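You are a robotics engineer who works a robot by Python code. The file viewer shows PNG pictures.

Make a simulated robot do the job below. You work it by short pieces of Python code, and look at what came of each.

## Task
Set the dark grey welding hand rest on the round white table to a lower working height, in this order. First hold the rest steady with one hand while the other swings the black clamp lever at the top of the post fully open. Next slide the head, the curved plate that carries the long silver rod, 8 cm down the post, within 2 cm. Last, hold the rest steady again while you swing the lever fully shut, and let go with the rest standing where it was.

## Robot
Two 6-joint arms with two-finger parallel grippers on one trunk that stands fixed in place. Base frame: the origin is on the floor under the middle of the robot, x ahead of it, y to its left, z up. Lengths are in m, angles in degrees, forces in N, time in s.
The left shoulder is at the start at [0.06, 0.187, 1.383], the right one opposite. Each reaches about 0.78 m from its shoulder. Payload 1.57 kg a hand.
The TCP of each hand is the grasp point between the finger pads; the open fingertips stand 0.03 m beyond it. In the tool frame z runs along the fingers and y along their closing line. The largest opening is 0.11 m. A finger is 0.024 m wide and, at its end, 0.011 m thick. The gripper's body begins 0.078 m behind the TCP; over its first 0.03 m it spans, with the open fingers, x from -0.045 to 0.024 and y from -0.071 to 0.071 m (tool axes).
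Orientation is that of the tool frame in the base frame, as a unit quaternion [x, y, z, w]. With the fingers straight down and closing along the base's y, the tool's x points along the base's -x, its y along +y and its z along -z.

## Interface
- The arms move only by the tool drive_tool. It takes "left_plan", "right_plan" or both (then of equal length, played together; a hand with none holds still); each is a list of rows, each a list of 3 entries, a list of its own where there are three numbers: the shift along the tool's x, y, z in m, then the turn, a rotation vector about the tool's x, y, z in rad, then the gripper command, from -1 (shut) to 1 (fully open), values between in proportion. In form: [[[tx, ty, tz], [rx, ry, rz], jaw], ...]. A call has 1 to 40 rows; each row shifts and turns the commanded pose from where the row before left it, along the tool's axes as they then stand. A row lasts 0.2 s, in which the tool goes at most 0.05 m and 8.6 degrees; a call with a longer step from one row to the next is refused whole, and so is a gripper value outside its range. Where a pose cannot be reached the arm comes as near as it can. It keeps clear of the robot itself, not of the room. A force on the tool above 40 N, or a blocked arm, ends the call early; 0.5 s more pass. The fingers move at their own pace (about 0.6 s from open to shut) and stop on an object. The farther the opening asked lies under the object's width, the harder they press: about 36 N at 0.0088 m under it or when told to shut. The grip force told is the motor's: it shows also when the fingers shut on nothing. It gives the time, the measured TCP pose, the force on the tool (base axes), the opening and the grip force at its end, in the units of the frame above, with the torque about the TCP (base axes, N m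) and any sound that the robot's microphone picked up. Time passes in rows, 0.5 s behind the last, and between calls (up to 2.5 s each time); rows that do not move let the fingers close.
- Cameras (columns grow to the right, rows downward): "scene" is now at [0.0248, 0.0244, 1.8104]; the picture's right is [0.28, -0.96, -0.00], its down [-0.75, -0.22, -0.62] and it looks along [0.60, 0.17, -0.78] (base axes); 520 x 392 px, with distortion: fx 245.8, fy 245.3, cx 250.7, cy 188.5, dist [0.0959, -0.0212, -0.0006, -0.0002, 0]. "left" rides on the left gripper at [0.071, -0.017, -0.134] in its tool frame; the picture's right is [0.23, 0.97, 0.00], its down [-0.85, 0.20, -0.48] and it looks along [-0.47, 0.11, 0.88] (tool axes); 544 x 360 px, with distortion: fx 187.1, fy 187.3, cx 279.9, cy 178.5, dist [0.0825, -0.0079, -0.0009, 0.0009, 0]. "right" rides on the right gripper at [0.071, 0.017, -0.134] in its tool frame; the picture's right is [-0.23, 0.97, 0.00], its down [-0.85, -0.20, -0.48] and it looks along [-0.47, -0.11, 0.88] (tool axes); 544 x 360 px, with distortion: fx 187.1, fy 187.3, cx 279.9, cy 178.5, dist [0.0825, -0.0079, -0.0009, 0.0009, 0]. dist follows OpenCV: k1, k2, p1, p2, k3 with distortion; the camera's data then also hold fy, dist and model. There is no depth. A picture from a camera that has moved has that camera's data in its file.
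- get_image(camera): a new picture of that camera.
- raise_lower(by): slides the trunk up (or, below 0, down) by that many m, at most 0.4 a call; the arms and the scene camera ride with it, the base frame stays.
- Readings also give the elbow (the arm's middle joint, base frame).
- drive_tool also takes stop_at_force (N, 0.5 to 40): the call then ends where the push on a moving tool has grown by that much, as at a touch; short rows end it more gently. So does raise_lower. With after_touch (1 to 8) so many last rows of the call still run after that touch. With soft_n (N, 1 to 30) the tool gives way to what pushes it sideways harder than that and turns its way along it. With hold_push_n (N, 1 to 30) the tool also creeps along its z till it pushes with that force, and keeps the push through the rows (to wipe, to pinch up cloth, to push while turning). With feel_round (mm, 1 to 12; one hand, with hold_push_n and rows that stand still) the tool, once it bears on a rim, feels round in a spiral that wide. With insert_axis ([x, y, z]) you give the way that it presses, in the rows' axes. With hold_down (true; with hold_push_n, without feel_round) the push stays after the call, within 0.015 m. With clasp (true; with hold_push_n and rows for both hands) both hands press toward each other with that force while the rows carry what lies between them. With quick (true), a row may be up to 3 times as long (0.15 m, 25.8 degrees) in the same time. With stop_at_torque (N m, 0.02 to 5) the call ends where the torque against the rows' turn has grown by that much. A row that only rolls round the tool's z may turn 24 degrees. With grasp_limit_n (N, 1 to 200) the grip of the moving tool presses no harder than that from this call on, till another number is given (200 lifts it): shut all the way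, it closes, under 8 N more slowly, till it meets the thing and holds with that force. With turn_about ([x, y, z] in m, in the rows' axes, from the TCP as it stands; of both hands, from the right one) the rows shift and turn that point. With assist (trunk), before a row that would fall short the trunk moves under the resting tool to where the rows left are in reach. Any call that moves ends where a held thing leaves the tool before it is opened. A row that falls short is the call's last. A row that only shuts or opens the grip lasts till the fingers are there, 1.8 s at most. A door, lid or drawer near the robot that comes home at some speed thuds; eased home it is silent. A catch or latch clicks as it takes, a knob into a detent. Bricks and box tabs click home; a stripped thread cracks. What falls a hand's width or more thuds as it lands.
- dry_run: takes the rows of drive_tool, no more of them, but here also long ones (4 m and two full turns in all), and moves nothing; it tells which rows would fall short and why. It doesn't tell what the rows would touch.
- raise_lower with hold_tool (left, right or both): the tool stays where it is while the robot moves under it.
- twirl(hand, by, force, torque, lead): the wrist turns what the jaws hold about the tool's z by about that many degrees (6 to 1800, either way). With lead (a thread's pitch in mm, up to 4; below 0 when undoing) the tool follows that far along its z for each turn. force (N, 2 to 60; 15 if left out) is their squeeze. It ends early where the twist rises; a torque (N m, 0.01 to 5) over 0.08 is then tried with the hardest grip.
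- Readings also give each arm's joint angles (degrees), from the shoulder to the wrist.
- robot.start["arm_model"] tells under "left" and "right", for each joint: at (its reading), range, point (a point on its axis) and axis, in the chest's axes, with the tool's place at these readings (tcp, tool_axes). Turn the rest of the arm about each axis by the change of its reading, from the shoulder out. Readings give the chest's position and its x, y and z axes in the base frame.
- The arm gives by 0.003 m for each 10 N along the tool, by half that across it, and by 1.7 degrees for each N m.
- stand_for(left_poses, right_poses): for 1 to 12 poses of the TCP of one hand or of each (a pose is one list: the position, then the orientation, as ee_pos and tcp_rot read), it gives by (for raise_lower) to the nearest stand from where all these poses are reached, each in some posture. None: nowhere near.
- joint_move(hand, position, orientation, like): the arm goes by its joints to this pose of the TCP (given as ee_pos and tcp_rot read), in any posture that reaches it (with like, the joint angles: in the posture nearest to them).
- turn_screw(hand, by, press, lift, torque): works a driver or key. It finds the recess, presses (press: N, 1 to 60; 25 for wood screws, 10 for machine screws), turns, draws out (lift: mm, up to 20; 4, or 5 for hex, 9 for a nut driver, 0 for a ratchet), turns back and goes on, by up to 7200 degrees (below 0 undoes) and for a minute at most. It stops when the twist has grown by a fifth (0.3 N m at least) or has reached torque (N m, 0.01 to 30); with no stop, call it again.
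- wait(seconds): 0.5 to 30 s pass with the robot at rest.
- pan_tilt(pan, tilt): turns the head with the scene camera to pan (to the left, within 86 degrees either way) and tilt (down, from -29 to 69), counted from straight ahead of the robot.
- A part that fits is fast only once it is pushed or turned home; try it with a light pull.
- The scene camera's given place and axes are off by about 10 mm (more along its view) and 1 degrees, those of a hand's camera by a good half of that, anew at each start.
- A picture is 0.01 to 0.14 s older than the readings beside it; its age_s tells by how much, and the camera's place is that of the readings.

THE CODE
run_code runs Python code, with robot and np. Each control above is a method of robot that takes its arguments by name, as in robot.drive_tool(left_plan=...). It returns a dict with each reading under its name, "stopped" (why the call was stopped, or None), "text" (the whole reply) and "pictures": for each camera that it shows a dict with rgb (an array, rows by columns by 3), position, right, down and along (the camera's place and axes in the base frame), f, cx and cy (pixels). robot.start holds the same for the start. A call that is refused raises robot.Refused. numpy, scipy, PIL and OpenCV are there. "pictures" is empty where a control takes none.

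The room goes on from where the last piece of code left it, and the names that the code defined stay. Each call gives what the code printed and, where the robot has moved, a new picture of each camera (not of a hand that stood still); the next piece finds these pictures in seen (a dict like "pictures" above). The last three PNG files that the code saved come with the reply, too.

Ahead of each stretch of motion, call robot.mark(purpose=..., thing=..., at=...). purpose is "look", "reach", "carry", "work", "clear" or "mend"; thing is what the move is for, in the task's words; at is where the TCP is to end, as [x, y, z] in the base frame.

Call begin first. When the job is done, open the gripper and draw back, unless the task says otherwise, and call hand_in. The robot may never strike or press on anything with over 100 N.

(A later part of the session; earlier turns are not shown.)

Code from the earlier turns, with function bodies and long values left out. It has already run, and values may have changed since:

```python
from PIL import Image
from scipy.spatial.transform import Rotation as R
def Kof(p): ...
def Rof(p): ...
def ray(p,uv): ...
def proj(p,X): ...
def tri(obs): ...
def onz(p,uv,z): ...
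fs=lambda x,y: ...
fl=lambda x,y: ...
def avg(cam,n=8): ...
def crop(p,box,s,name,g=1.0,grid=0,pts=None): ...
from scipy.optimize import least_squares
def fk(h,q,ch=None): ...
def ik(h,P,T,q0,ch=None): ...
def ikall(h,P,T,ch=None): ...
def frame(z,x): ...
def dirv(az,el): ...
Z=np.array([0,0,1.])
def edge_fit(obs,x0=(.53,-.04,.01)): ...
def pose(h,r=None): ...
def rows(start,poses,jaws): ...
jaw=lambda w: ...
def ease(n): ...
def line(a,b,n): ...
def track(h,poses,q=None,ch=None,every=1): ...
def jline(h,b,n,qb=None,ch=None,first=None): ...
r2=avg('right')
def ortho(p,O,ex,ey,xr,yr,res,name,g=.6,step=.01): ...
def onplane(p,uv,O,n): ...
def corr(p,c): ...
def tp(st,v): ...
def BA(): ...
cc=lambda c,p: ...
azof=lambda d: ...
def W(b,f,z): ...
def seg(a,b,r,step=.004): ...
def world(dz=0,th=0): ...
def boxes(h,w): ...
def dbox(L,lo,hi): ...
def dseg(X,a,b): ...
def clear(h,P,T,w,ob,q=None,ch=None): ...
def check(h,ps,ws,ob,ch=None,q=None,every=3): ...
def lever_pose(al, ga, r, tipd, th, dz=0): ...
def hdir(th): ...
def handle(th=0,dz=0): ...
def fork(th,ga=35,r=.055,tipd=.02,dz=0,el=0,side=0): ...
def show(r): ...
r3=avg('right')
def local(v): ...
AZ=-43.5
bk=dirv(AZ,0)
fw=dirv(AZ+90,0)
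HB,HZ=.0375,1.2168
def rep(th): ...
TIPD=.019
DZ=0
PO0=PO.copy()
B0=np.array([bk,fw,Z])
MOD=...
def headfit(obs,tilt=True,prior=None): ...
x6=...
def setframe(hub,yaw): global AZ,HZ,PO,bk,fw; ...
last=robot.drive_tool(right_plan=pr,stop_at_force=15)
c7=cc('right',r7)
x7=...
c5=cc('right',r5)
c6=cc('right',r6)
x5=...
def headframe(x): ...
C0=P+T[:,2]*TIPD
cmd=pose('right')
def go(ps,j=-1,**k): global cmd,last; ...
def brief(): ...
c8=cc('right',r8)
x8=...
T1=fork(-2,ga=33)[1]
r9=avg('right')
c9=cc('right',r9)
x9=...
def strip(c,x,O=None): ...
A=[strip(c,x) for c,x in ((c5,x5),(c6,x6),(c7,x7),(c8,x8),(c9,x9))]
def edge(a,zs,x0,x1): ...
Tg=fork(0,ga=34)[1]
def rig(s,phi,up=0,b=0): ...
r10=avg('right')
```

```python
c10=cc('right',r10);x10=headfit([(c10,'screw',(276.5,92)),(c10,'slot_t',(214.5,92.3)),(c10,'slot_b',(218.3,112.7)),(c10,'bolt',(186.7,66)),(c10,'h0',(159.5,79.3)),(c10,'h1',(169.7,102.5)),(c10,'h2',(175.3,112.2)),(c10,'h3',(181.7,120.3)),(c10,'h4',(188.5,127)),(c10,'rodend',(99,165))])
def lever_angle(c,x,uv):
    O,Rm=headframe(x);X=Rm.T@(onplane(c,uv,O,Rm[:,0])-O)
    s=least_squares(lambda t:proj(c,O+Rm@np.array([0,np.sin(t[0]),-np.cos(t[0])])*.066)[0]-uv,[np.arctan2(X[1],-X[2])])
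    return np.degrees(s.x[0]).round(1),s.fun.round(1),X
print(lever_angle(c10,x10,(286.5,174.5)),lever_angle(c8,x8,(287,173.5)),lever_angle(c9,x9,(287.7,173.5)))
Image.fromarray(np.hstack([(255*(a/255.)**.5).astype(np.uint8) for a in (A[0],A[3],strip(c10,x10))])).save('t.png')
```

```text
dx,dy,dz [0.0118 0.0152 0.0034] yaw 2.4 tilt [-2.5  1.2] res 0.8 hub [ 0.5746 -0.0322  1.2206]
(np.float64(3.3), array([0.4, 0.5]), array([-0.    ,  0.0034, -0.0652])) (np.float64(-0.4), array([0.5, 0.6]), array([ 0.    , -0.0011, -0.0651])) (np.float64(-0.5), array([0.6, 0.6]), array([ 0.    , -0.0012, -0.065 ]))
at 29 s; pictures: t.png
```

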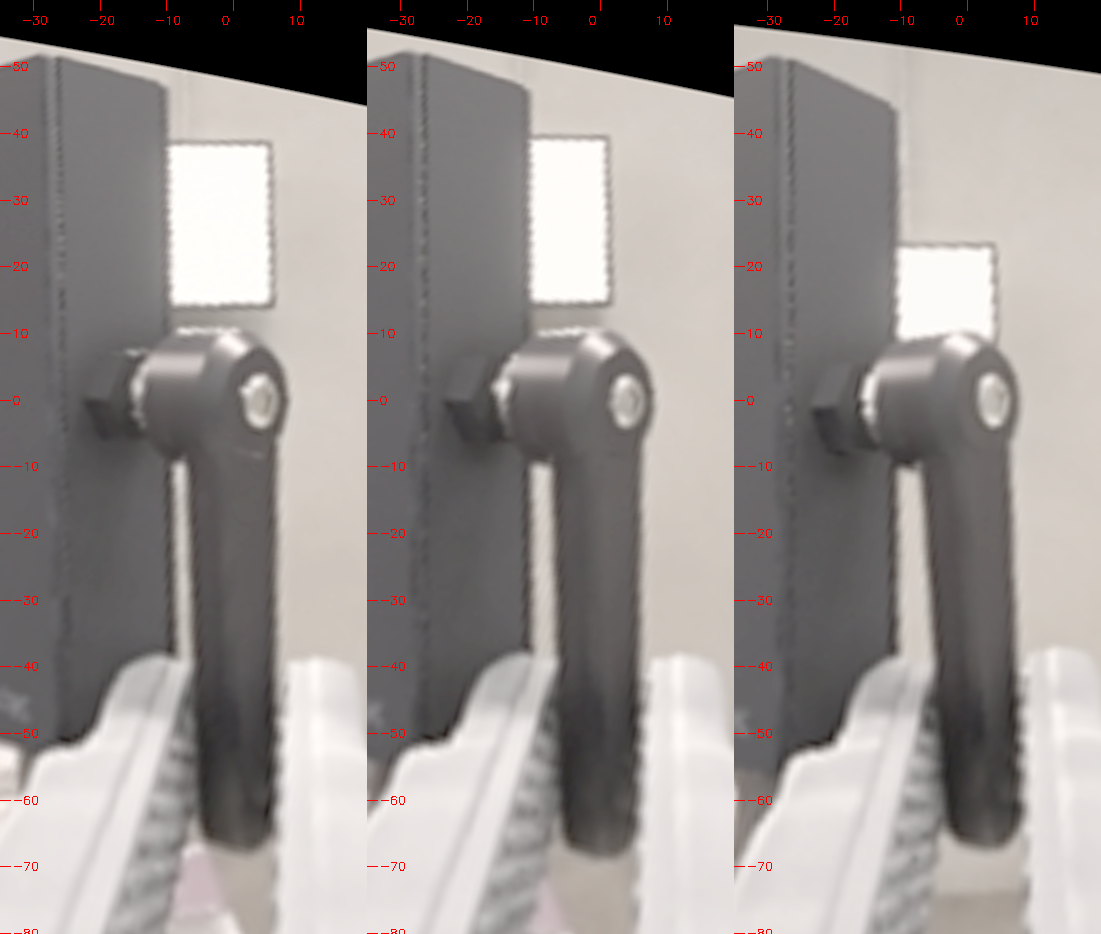

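```python
setframe([.566,-.049],1);HZ=1.2175
def swing(th,dfl=0,dup=0,el=6,lead=2,ga=33,r=.055,db=0):
    z=dirv(AZ+90+ga,el);T=frame(z,-hdir(th+lead))
    return W(HB+db,0,HZ+DZ)+r*hdir(th)+dfl*fw+dup*Z-z*TIPD,T
print(cmd[0],swing(4,.021)[0],np.degrees(R.from_matrix(cmd[1].T@swing(4,.021)[1]).as_rotvec()))
ps=[swing(t,.021*np.cos(np.radians(t)),.006*np.sin(np.radians(t))) for t in np.linspace(8,28,6)]
robot.mark(purpose='work',thing='black clamp lever',at=ps[-1][0].tolist())
go(ps);brief();rep(28)
r11=avg('right');crop(r11,(60,0,340,220),4.5,'a.png',0.6,10)
```

```text
[ 0.5784 -0.0489  1.1593] [ 0.5797 -0.0493  1.1606] [-0.2158 -0.6416  1.2009]
None | dC [-1.7 44.9 10.3] F [ -7.5 -10.5  -8.2] M [0.09 0.33 0.14] w 0.0133 | L [0.5412, -0.0209, 1.025] [ 9.3 14.2  1.8] [-0.59  0.29  0.04] []
contact angle 43.3 r 0.0628 b -0.0034 F tan/rad/ax [-13.1   2.3  -7.5] torque -0.63
at 31 s; pictures: scene, right, left, a.png
```

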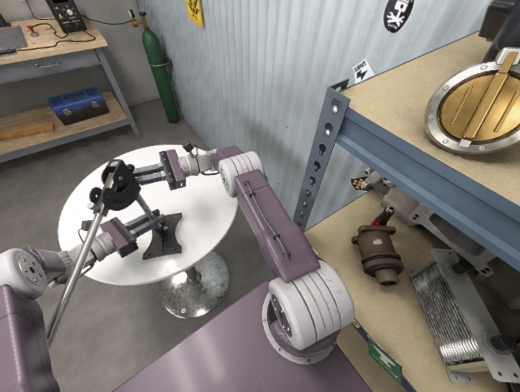

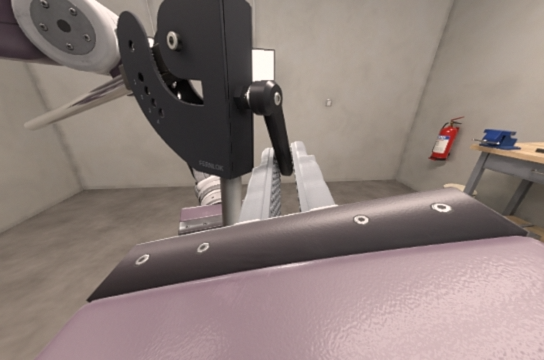

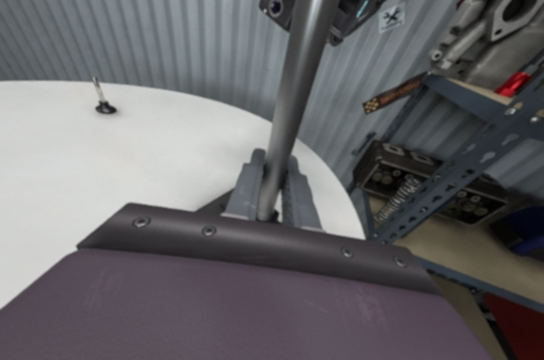

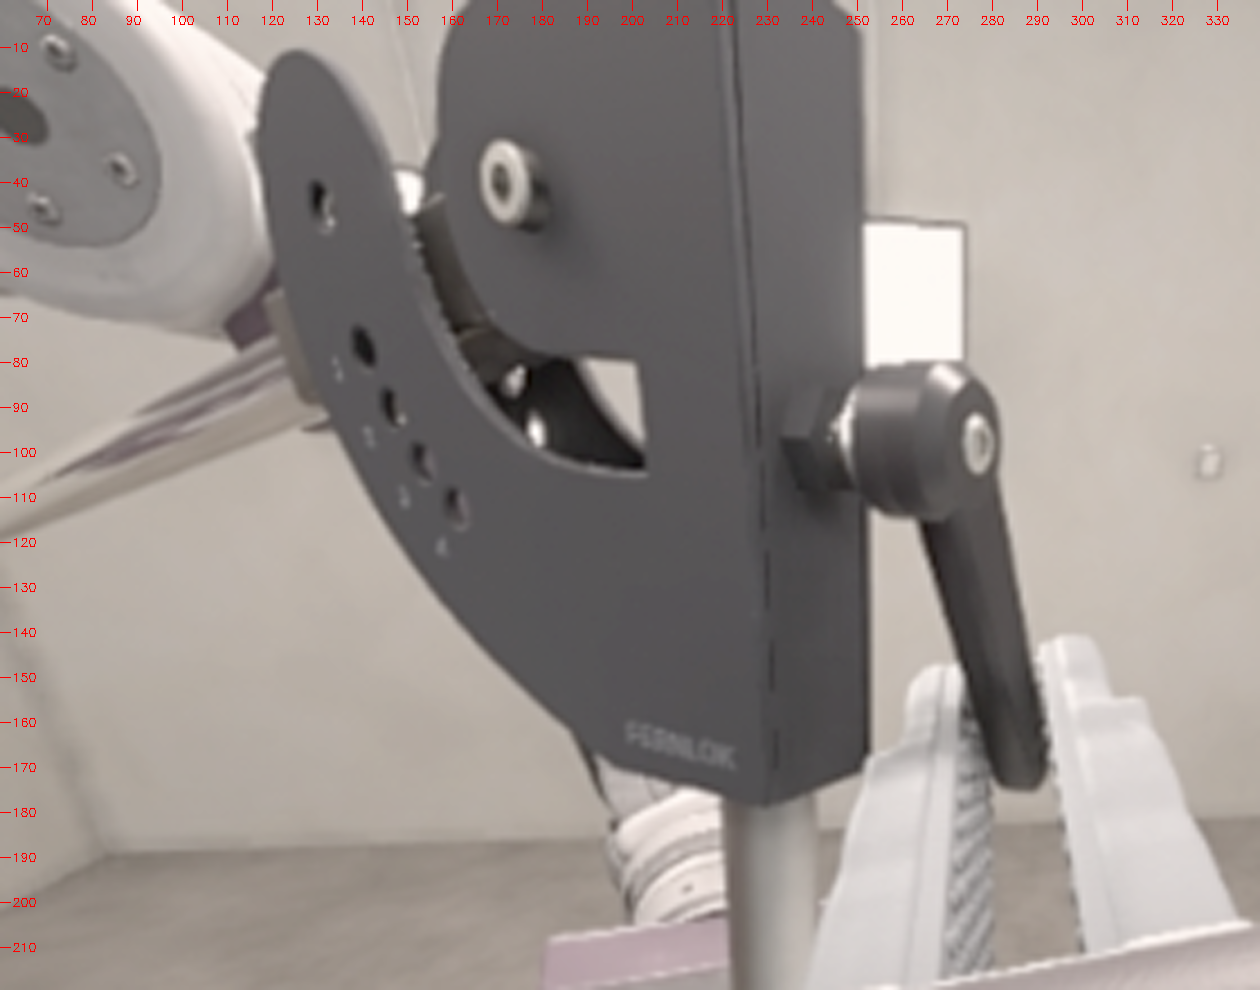

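```python
c11=cc('right',r11);x11=headfit([(c11,n,uv) for n,uv in dict(screw=(277,98),slot_t=(201.7,79.5),slot_b=(203.5,105),bolt=(171.5,40),h0=(131,45.3),h1=(140.5,76.5),h2=(146.7,90.3),h3=(153.3,102.3),h4=(160.7,112.5),rodend=(26,126)).items()])
print(lever_angle(c11,x11,(286.5,173)))
```

```text
dx,dy,dz [0.0131 0.0126 0.0038] yaw 5.3 tilt [-2.5  1.1] res 1.6 hub [ 0.5771 -0.0333  1.221 ]
(np.float64(26.3), array([-0.3, -0.2]), array([ 0.    ,  0.0299, -0.0595]))
at 31 s; pictures: none, as the robot has not moved
```

```python
ths=np.linspace(32,60,8)
ps=[swing(t,np.interp(t,[28,60],[.0185,.005]),.003,db=np.interp(t,[28,45],[0,-.003]),lead=np.interp(t,[28,60],[2,0])) for t in ths]
robot.mark(purpose='work',thing='black clamp lever',at=ps[-1][0].tolist())
go(ps);brief();rep(60)
r12=avg('right');crop(r12,(40,0,340,220),4.2,'a.png',0.6,10)
```

```text
None | dC [-2.2 56.1 31.1] F [ 0.4 -3.3 -9.1] M [ 0.29  0.01 -0.18] w 0.0146 | L [0.5385, -0.0236, 1.0233] [ 2.6  3.5 -1.2] [ 0.06 -0.01  0.11] []
contact angle 65.3 r 0.0597 b -0.0039 F tan/rad/ax [-9.5  1.7  0.4] torque -0.15
at 33 s; pictures: scene, right, left, a.png
```

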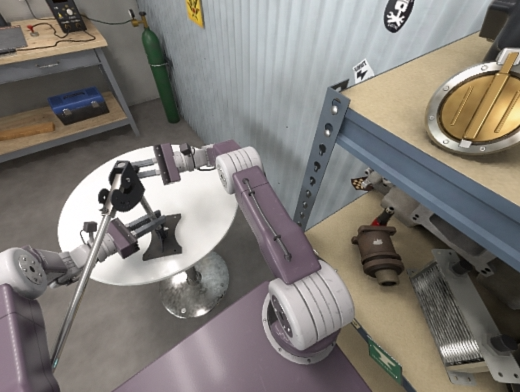

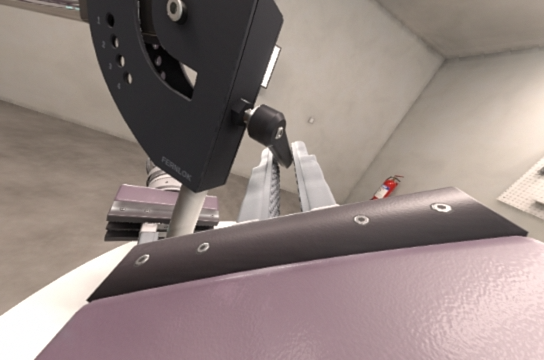

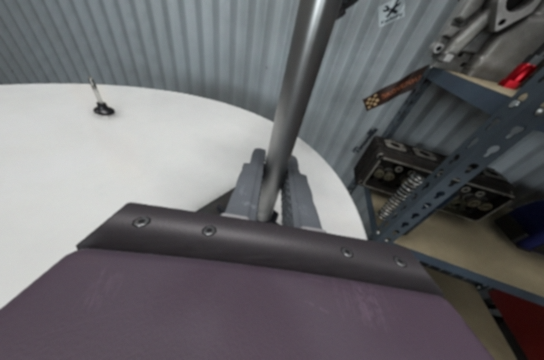

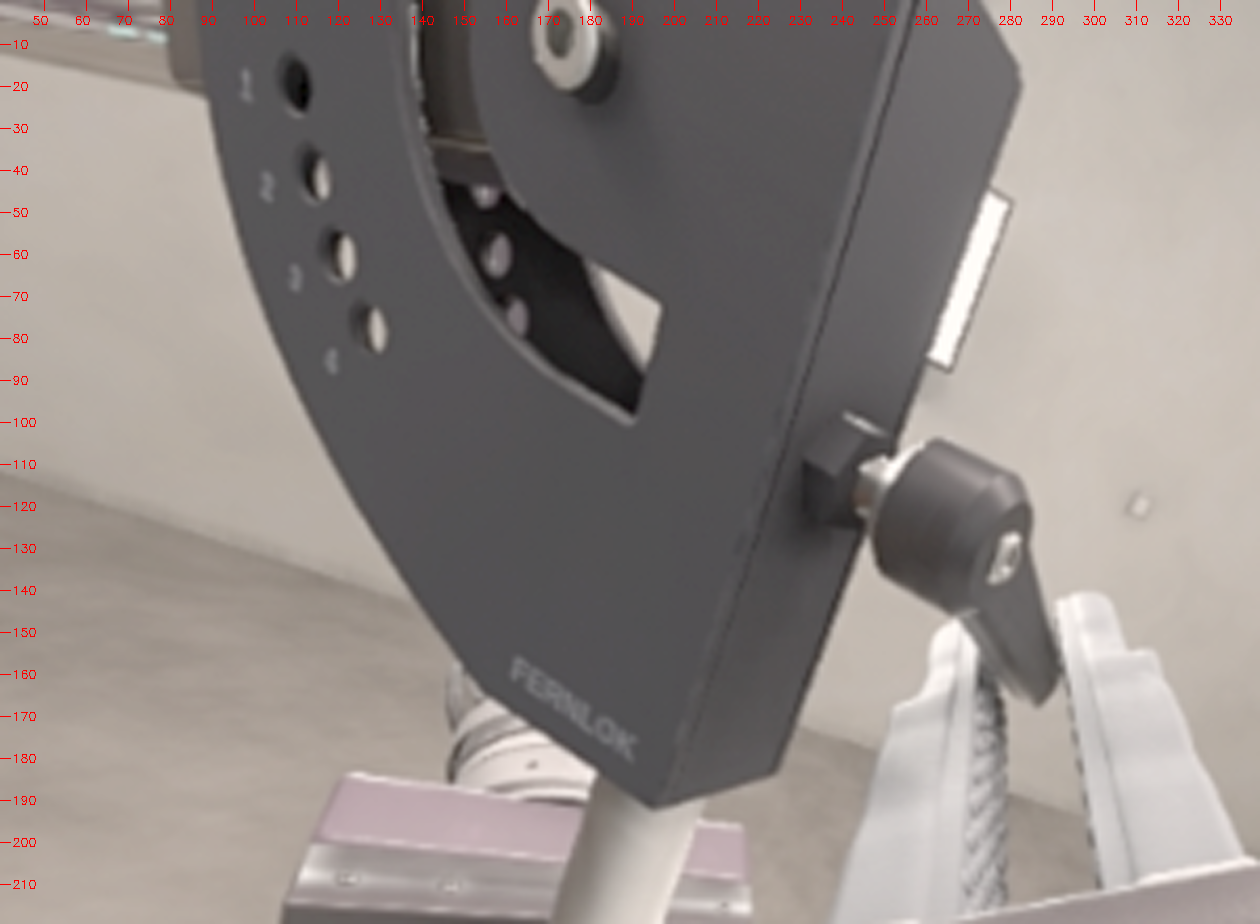

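```python
c12=cc('right',r12);x12=headfit([(c12,n,uv) for n,uv in dict(screw=(279.3,132.3),slot_t=(197.5,72),slot_b=(190.5,100.5),bolt=(174,9),h1=(109.7,19.5),h2=(114.2,41),h3=(120,60.5),h4=(127.3,77.5)).items()])
print(lever_angle(c12,x12,(286,161)))
sc12=avg('scene');crop(sc12,(0,140,260,392),4.3,'b.png',.7,20)
```

```text
dx,dy,dz [0.0042 0.0001 0.0029] yaw 6.1 tilt [-1.  -0.9] res 1.7 hub [ 0.5685 -0.0454  1.2205]
(np.float64(64.7), array([1.2, 0.8]), array([-0.    ,  0.0551, -0.027 ]))
at 33 s; pictures: b.png
```

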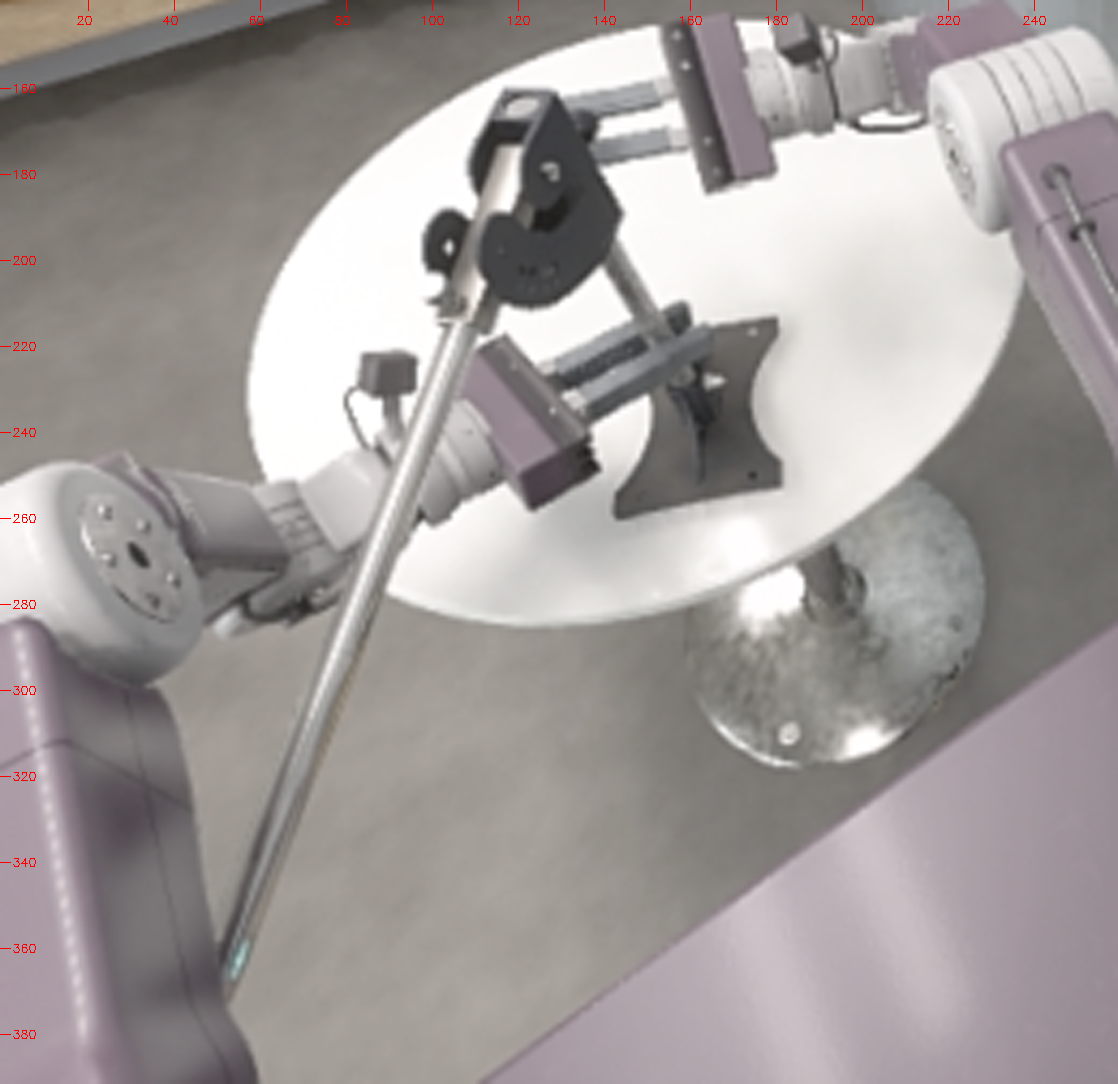

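```python
setframe([.5675,-.0465],5);HZ=1.2195
print(cmd[0],swing(62,ga=29,lead=0)[0],np.degrees(R.from_matrix(cmd[1].T@swing(62,ga=29,lead=0)[1]).as_rotvec()))
ps=[swing(t,ga=30,lead=0,el=np.interp(t,[62,90],[6,3])) for t in np.linspace(66,90,7)]
robot.mark(purpose='work',thing='black clamp lever',at=ps[-1][0].tolist())
go(ps,grasp_limit_n=14);brief();rep(90)
r13=avg('right');crop(r13,(40,0,340,240),4.2,'a.png',0.6,10)
```

```text
[ 0.5962 -0.0268  1.191 ] [ 0.5946 -0.0271  1.1917] [-0.      0.      1.4372]
None | dC [ 0.6 61.3 58.4] F [ 0.5 -1.8 -8.7] M [ 0.34 -0.06 -0.01] w 0.0138 | L [0.5382, -0.0235, 1.0232] [ 2.5  1.1 -1.3] [ 0.16 -0.06 -0.01] []
contact angle 90.4 r 0.0567 b -0.0008 F tan/rad/ax [-8.7 -1.8  0.5] torque -0.01
at 35 s; pictures: scene, right, a.png
```

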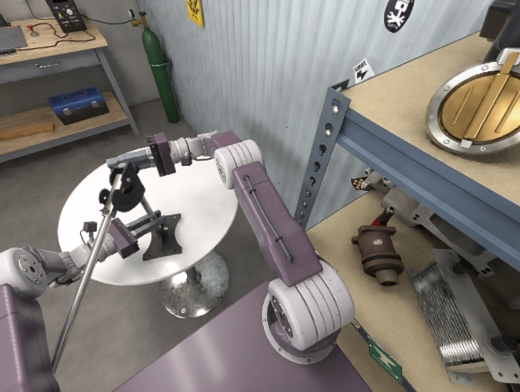

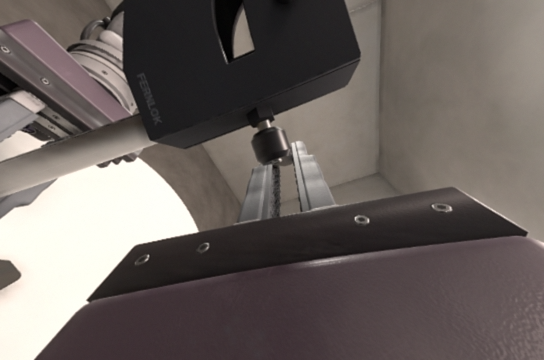

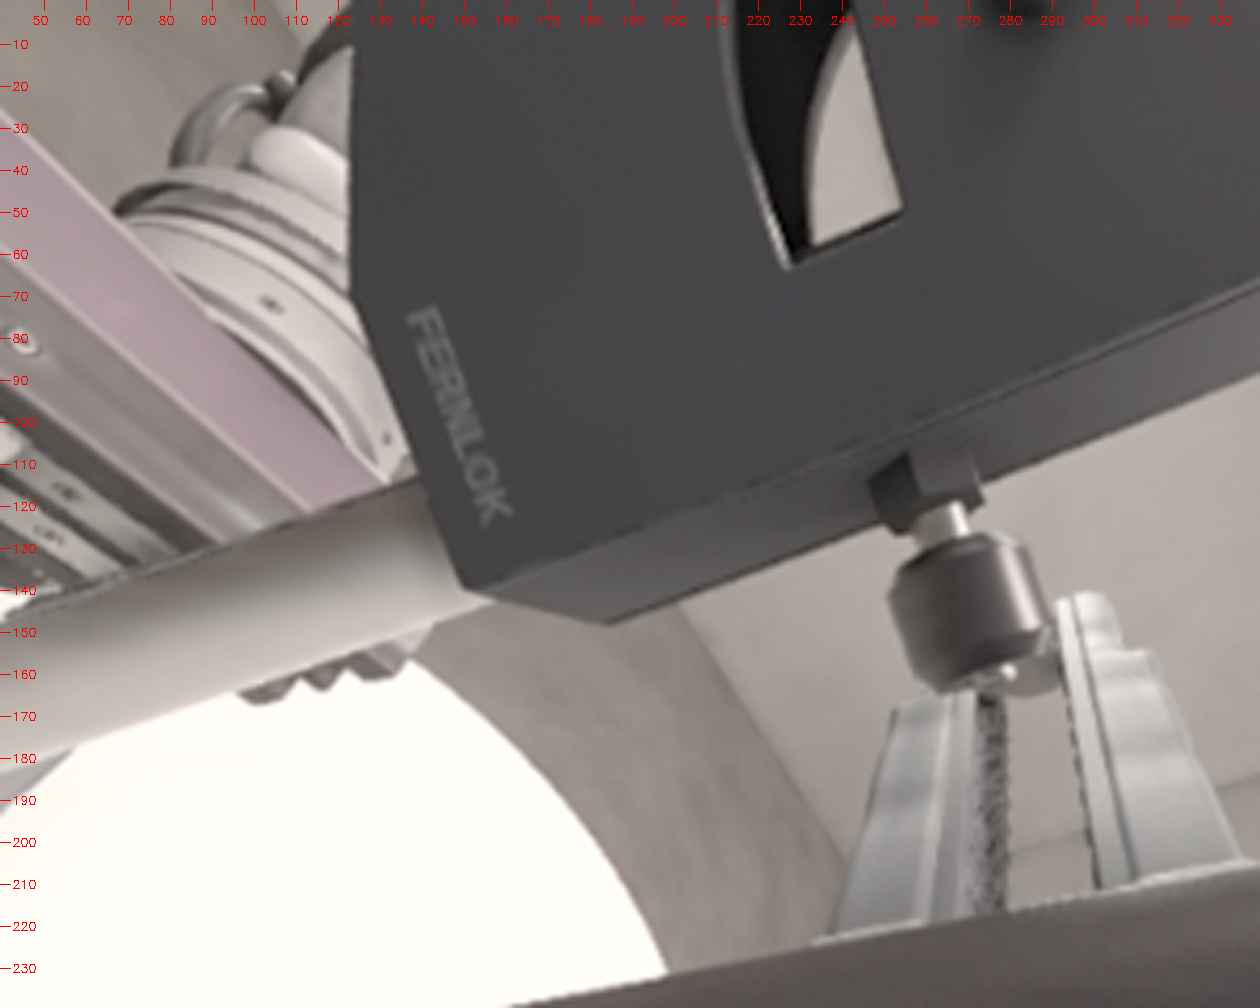

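```python
HZ=1.2175
ps=[swing(t,ga=30,lead=0,el=np.interp(t,[90,110],[3,0])) for t in np.linspace(94,108,5)]
robot.mark(purpose='work',thing='black clamp lever',at=ps[-1][0].tolist())
go(ps);brief();rep(108)
r14=avg('right');crop(r14,(100,0,440,240),3.6,'a.png',0.6,10)
```

```text
Traceback (most recent call last):
  File "code41", line 5, in <module>
    go(ps);brief();rep(108)
    ~~^^^^
  File "code30", line 8, in go
    last=robot.drive_tool(right_plan=rows(cmd,ps,j),**k)
Refused: row 1 steps farther than a row can; nothing moved
at 35 s; pictures: scene
```

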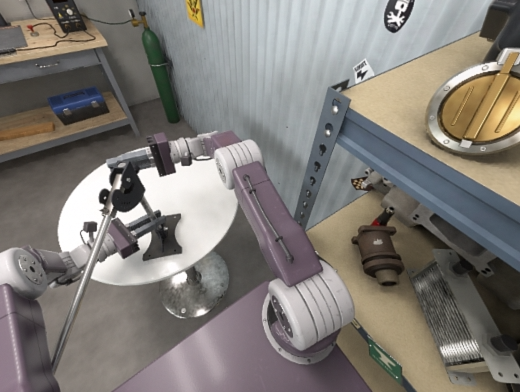

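```python
ps=[swing(t,ga=30,lead=0,el=np.interp(t,[90,110],[3,0])) for t in np.linspace(93,108,6)]
go(ps);brief();rep(108)
r14=avg('right');crop(r14,(100,0,440,240),3.6,'a.png',0.6,10)
```

```text
None | dC [-0.1 57.7 74.9] F [-0.  -1.9 -7.1] M [0.19 0.01 0.1 ] w 0.0153 | L [0.5378, -0.0248, 1.0217] [ 2.6  2.6 -2.3] [ 0.24  0.01 -0.08] []
contact angle 109.6 r 0.0564 b -0.0015 F tan/rad/ax [-6.2 -4.  -0. ] torque -0.03
at 36 s; pictures: scene, right, a.png
```

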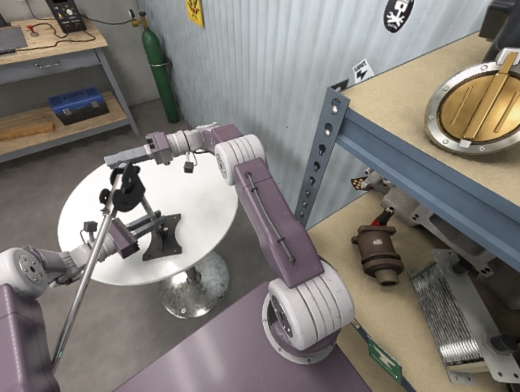

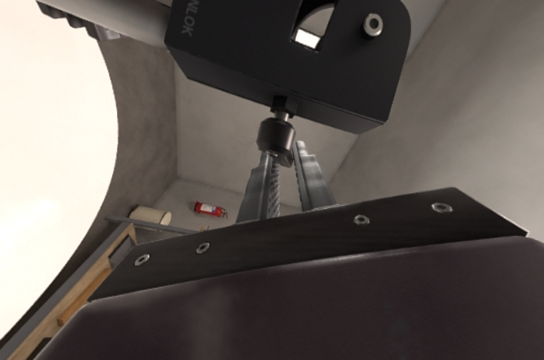

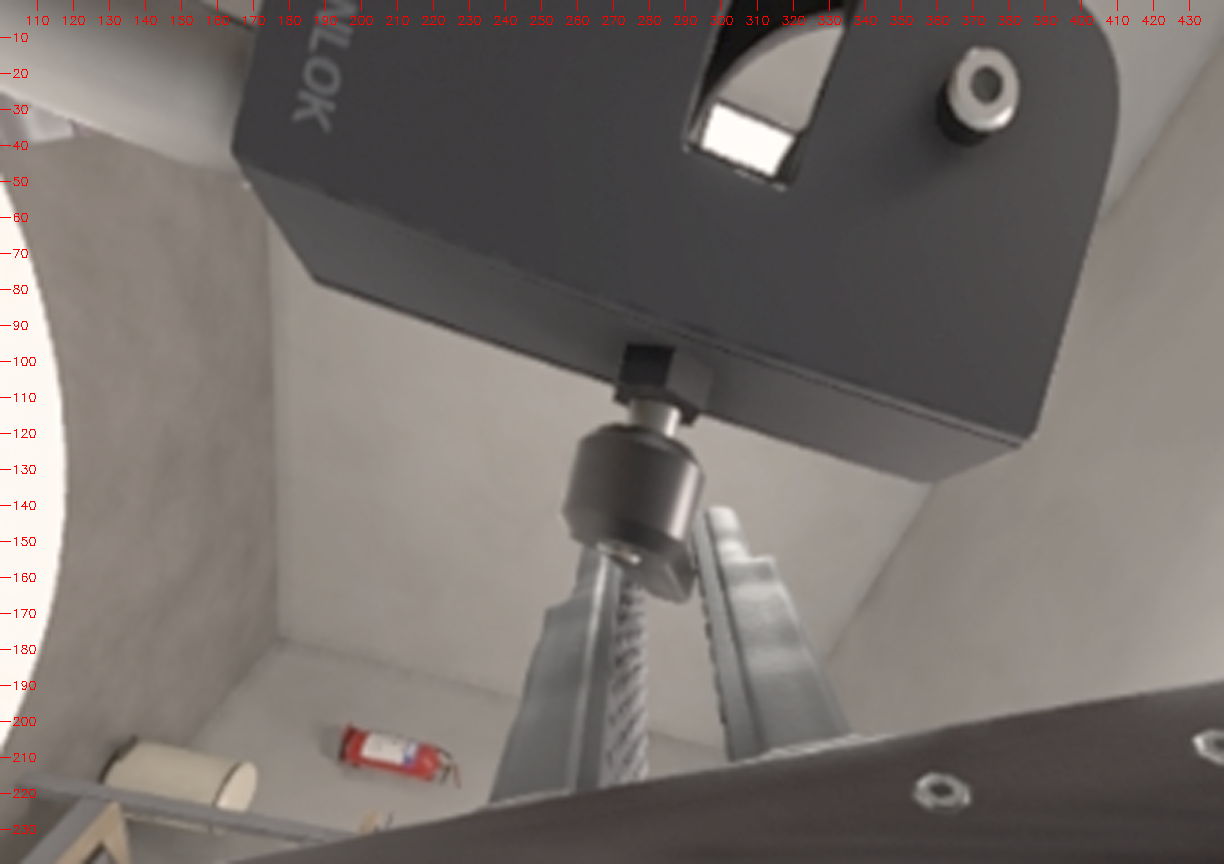

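```python
def addmod(n,obs):
    o=[]
    for c,x,uv in obs:
        O,Rm=headframe(x);q=dict(c);q['position']=Rm.T@(c['position']-O)+[HB,0,1.2168]
        q['right'],q['down'],q['along']=Rof(c)@Rm;o.append((q,uv))
    MOD[n],e=tri(o);print(n,MOD[n],e)
z6=np.zeros(6);c2=cc('right',r2);c3=cc('right',r3)
addmod('bnb',[(c2,z6,(234,133)),(c11,x11,(229,178.5)),(c12,x12,(196,191.7))])
addmod('bfb',[(c3,z6,(270,144)),(c11,x11,(252.5,169.5)),(c12,x12,(224.5,183.5))])
MOD['bnb']=np.array([.013,-.0135,1.161]);MOD['bfb']=np.array([.013,.013,1.161]);MOD['bnt']=np.array([.013,-.0135,1.2688]);MOD['bft']=np.array([.013,.013,1.2688])
for n in ('bnb','bfb','bnt','bft'): print(n,proj(c3,PO0+B0.T@MOD[n]),proj(c2,PO0+B0.T@MOD[n]))
c14=cc('right',r14);x14=headfit([(c14,n,uv) for n,uv in dict(screw=(272,153.5),slot_t=(319,52),slot_b=(289.3,40.3),bolt=(373,24.5),bnb=(164.5,42),bfb=(187.5,77.5),bnt=(385.5,123),bft=(358,134)).items()])
```

```text
bnb [ 0.0117 -0.0142  1.1598] [[0.1, 0.0], [1.1, -0.5], [-1.5, 0.1]]
bfb [0.0127 0.0128 1.1605] [[0.0, 0.2], [0.4, -0.4], [-0.5, 0.1]]
bnb [[255.6223 153.51  ]] [[234.8823 131.528 ]]
bfb [[270.2041 143.6674]] [[235.2859 126.8095]]
bnt [[212.4191  19.8206]] [[185.5738  -4.5944]]
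bft [[237.1977  20.9536]] [[192.7715   7.3647]]
dx,dy,dz [ 0.0015 -0.0038  0.0005] yaw 4.1 tilt [-0.1 -0.7] res 2.1 hub [ 0.5649 -0.0503  1.2177]
at 36 s; pictures: none, as the robot has not moved
```

```python
setframe([.5662,-.0482],4.5);HZ=1.2155
robot.mark(purpose='work',thing='black clamp lever',at=swing(135,ga=31,lead=0,el=0)[0].tolist())
go([swing(t,ga=31,lead=0,el=0) for t in np.linspace(112,124,4)]);brief();rep(124)
if np.linalg.norm(last['right_ft_force'])<10:
    go([swing(t,ga=31,lead=0,el=0) for t in np.linspace(128,138,3)]);brief();rep(138)
r15=avg('right');crop(r15,(140,0,480,240),3.6,'a.png',0.6,10)
```

```text
None | dC [ 1.1 51.3 83.1] F [  0.5   4.4 -12.7] M [-0.34 -0.11 -0.25] w 0.0166 | L [0.5362, -0.0262, 1.0247] [-0.6 -5.3  3.6] [ 0.58 -0.22  0.1 ] []
contact angle 120.8 r 0.0569 b -0.0004 F tan/rad/ax [-13.   -3.5   0.5] torque -0.88
at 38 s; pictures: scene, right, left, a.png
```

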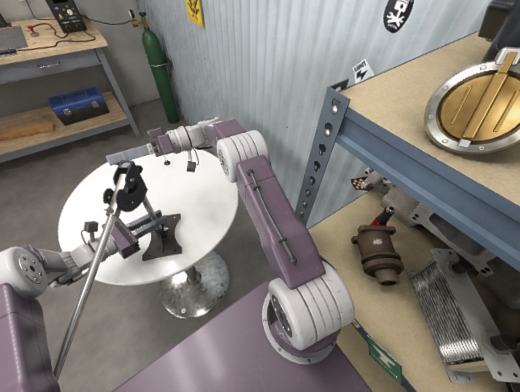

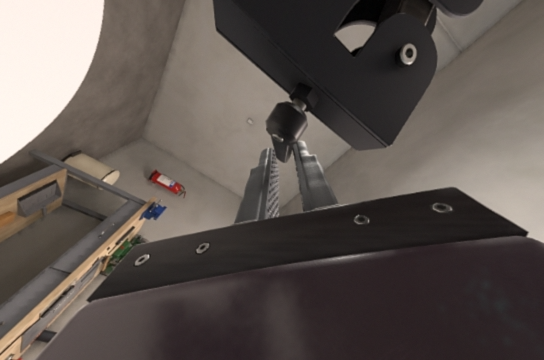

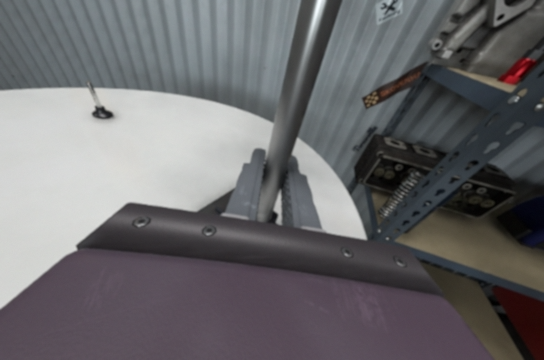

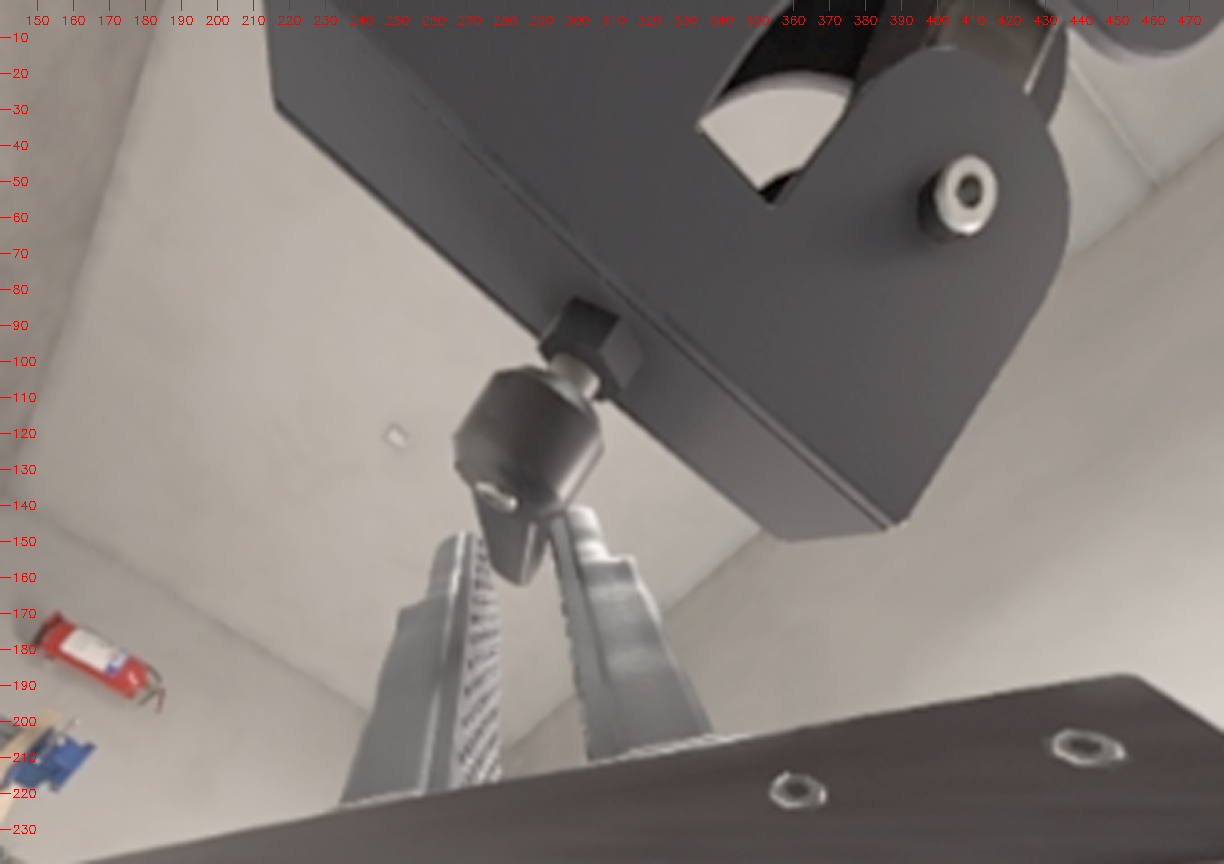

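```python
MOD['bnb']=np.array([.0125,-.014,1.160]);MOD['bfb']=np.array([.0127,.0128,1.1605]);MOD['bnt']=np.array([.0125,-.014,1.270]);MOD['bft']=np.array([.0127,.0128,1.270])
c15=cc('right',r15);x15=headfit([(c15,n,uv) for n,uv in dict(screw=(277.3,137.5),slot_t=(354,57.5),slot_b=(333,35.3),bolt=(408.3,53.5),bfb=(216.5,29.5),bnt=(389,146),bft=(357.5,150)).items()])
print(lever_angle(c15,x15,(284.3,158.5)),lever_angle(c14,x14,(287,161.5)))
sc15=avg('scene');crop(sc15,(70,110,250,280),6,'b.png',.7,10)
```

```text
dx,dy,dz [-0.0026 -0.0068  0.0021] yaw 7.3 tilt [ 1.  -1.4] res 1.4 hub [ 0.5621 -0.0516  1.2193]
(np.float64(111.2), array([ 0.5, -0.8]), array([-0.    ,  0.0662,  0.025 ])) (np.float64(107.8), array([-0.9,  3.9]), array([0.    , 0.041 , 0.0164]))
at 38 s; pictures: b.png
```

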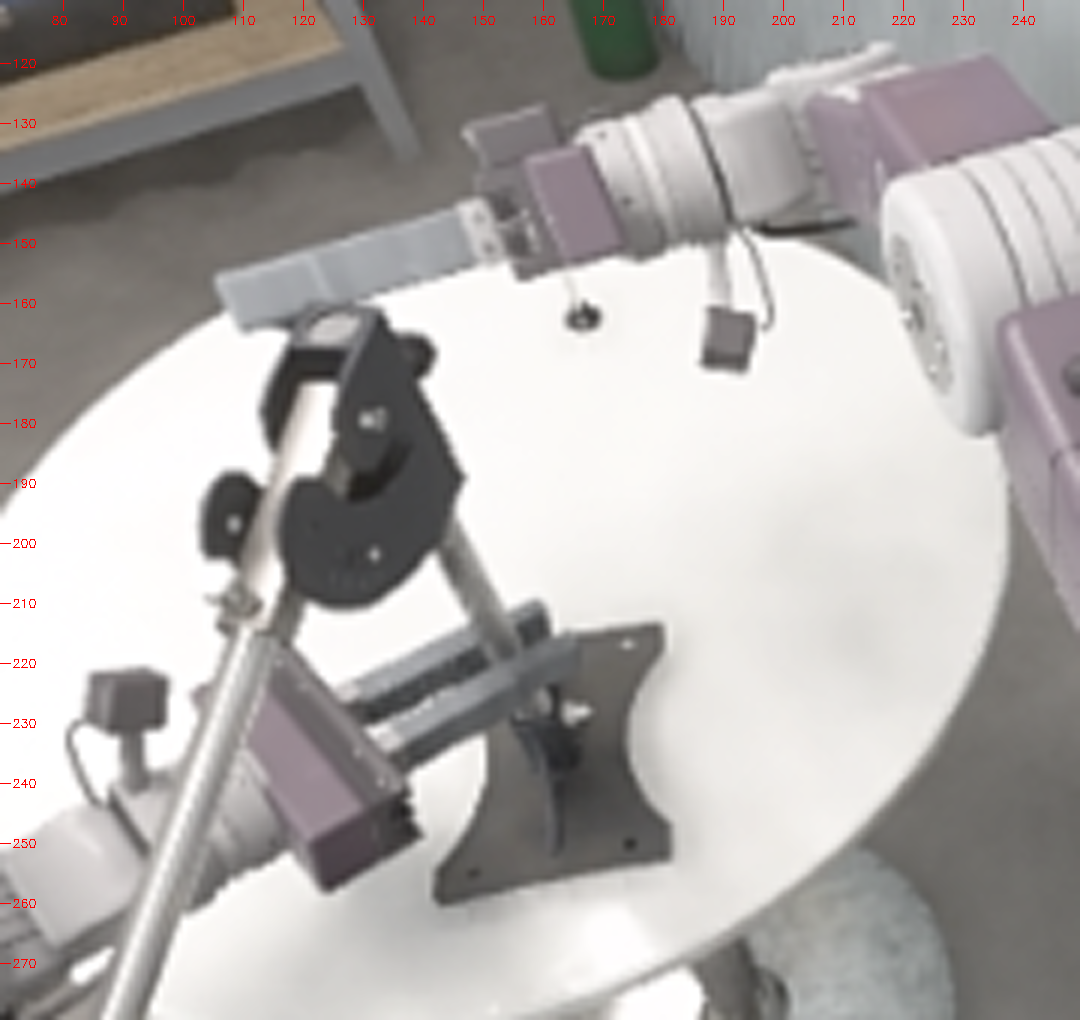

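```python
setframe([.565,-.0495],5);HZ=1.2145
tgt=swing(110,ga=30.5,lead=1,el=0,r=.056)
robot.mark(purpose='work',thing='black clamp lever',at=tgt[0].tolist())
go(line(cmd,tgt,4));brief();rep(110)
r16=avg('right');crop(r16,(100,0,440,240),3.6,'a.png',0.6,10)
sc16=avg('scene');crop(sc16,(70,110,250,280),6,'b.png',.7,10)
```

```text
None | dC [ 0.6 59.  76.9] F [ 3.7  6.6 -0.9] M [ 0.1   0.02 -0.1 ] w 0.0144 | L [0.5365, -0.0229, 1.023] [-0.   0.9  2.1] [ 0.1  -0.38 -0.14] []
contact angle 112.3 r 0.063 b -0.0008 F tan/rad/ax [-3.1  5.9  3.7] torque -0.1
at 39 s; pictures: scene, right, a.png, b.png
```

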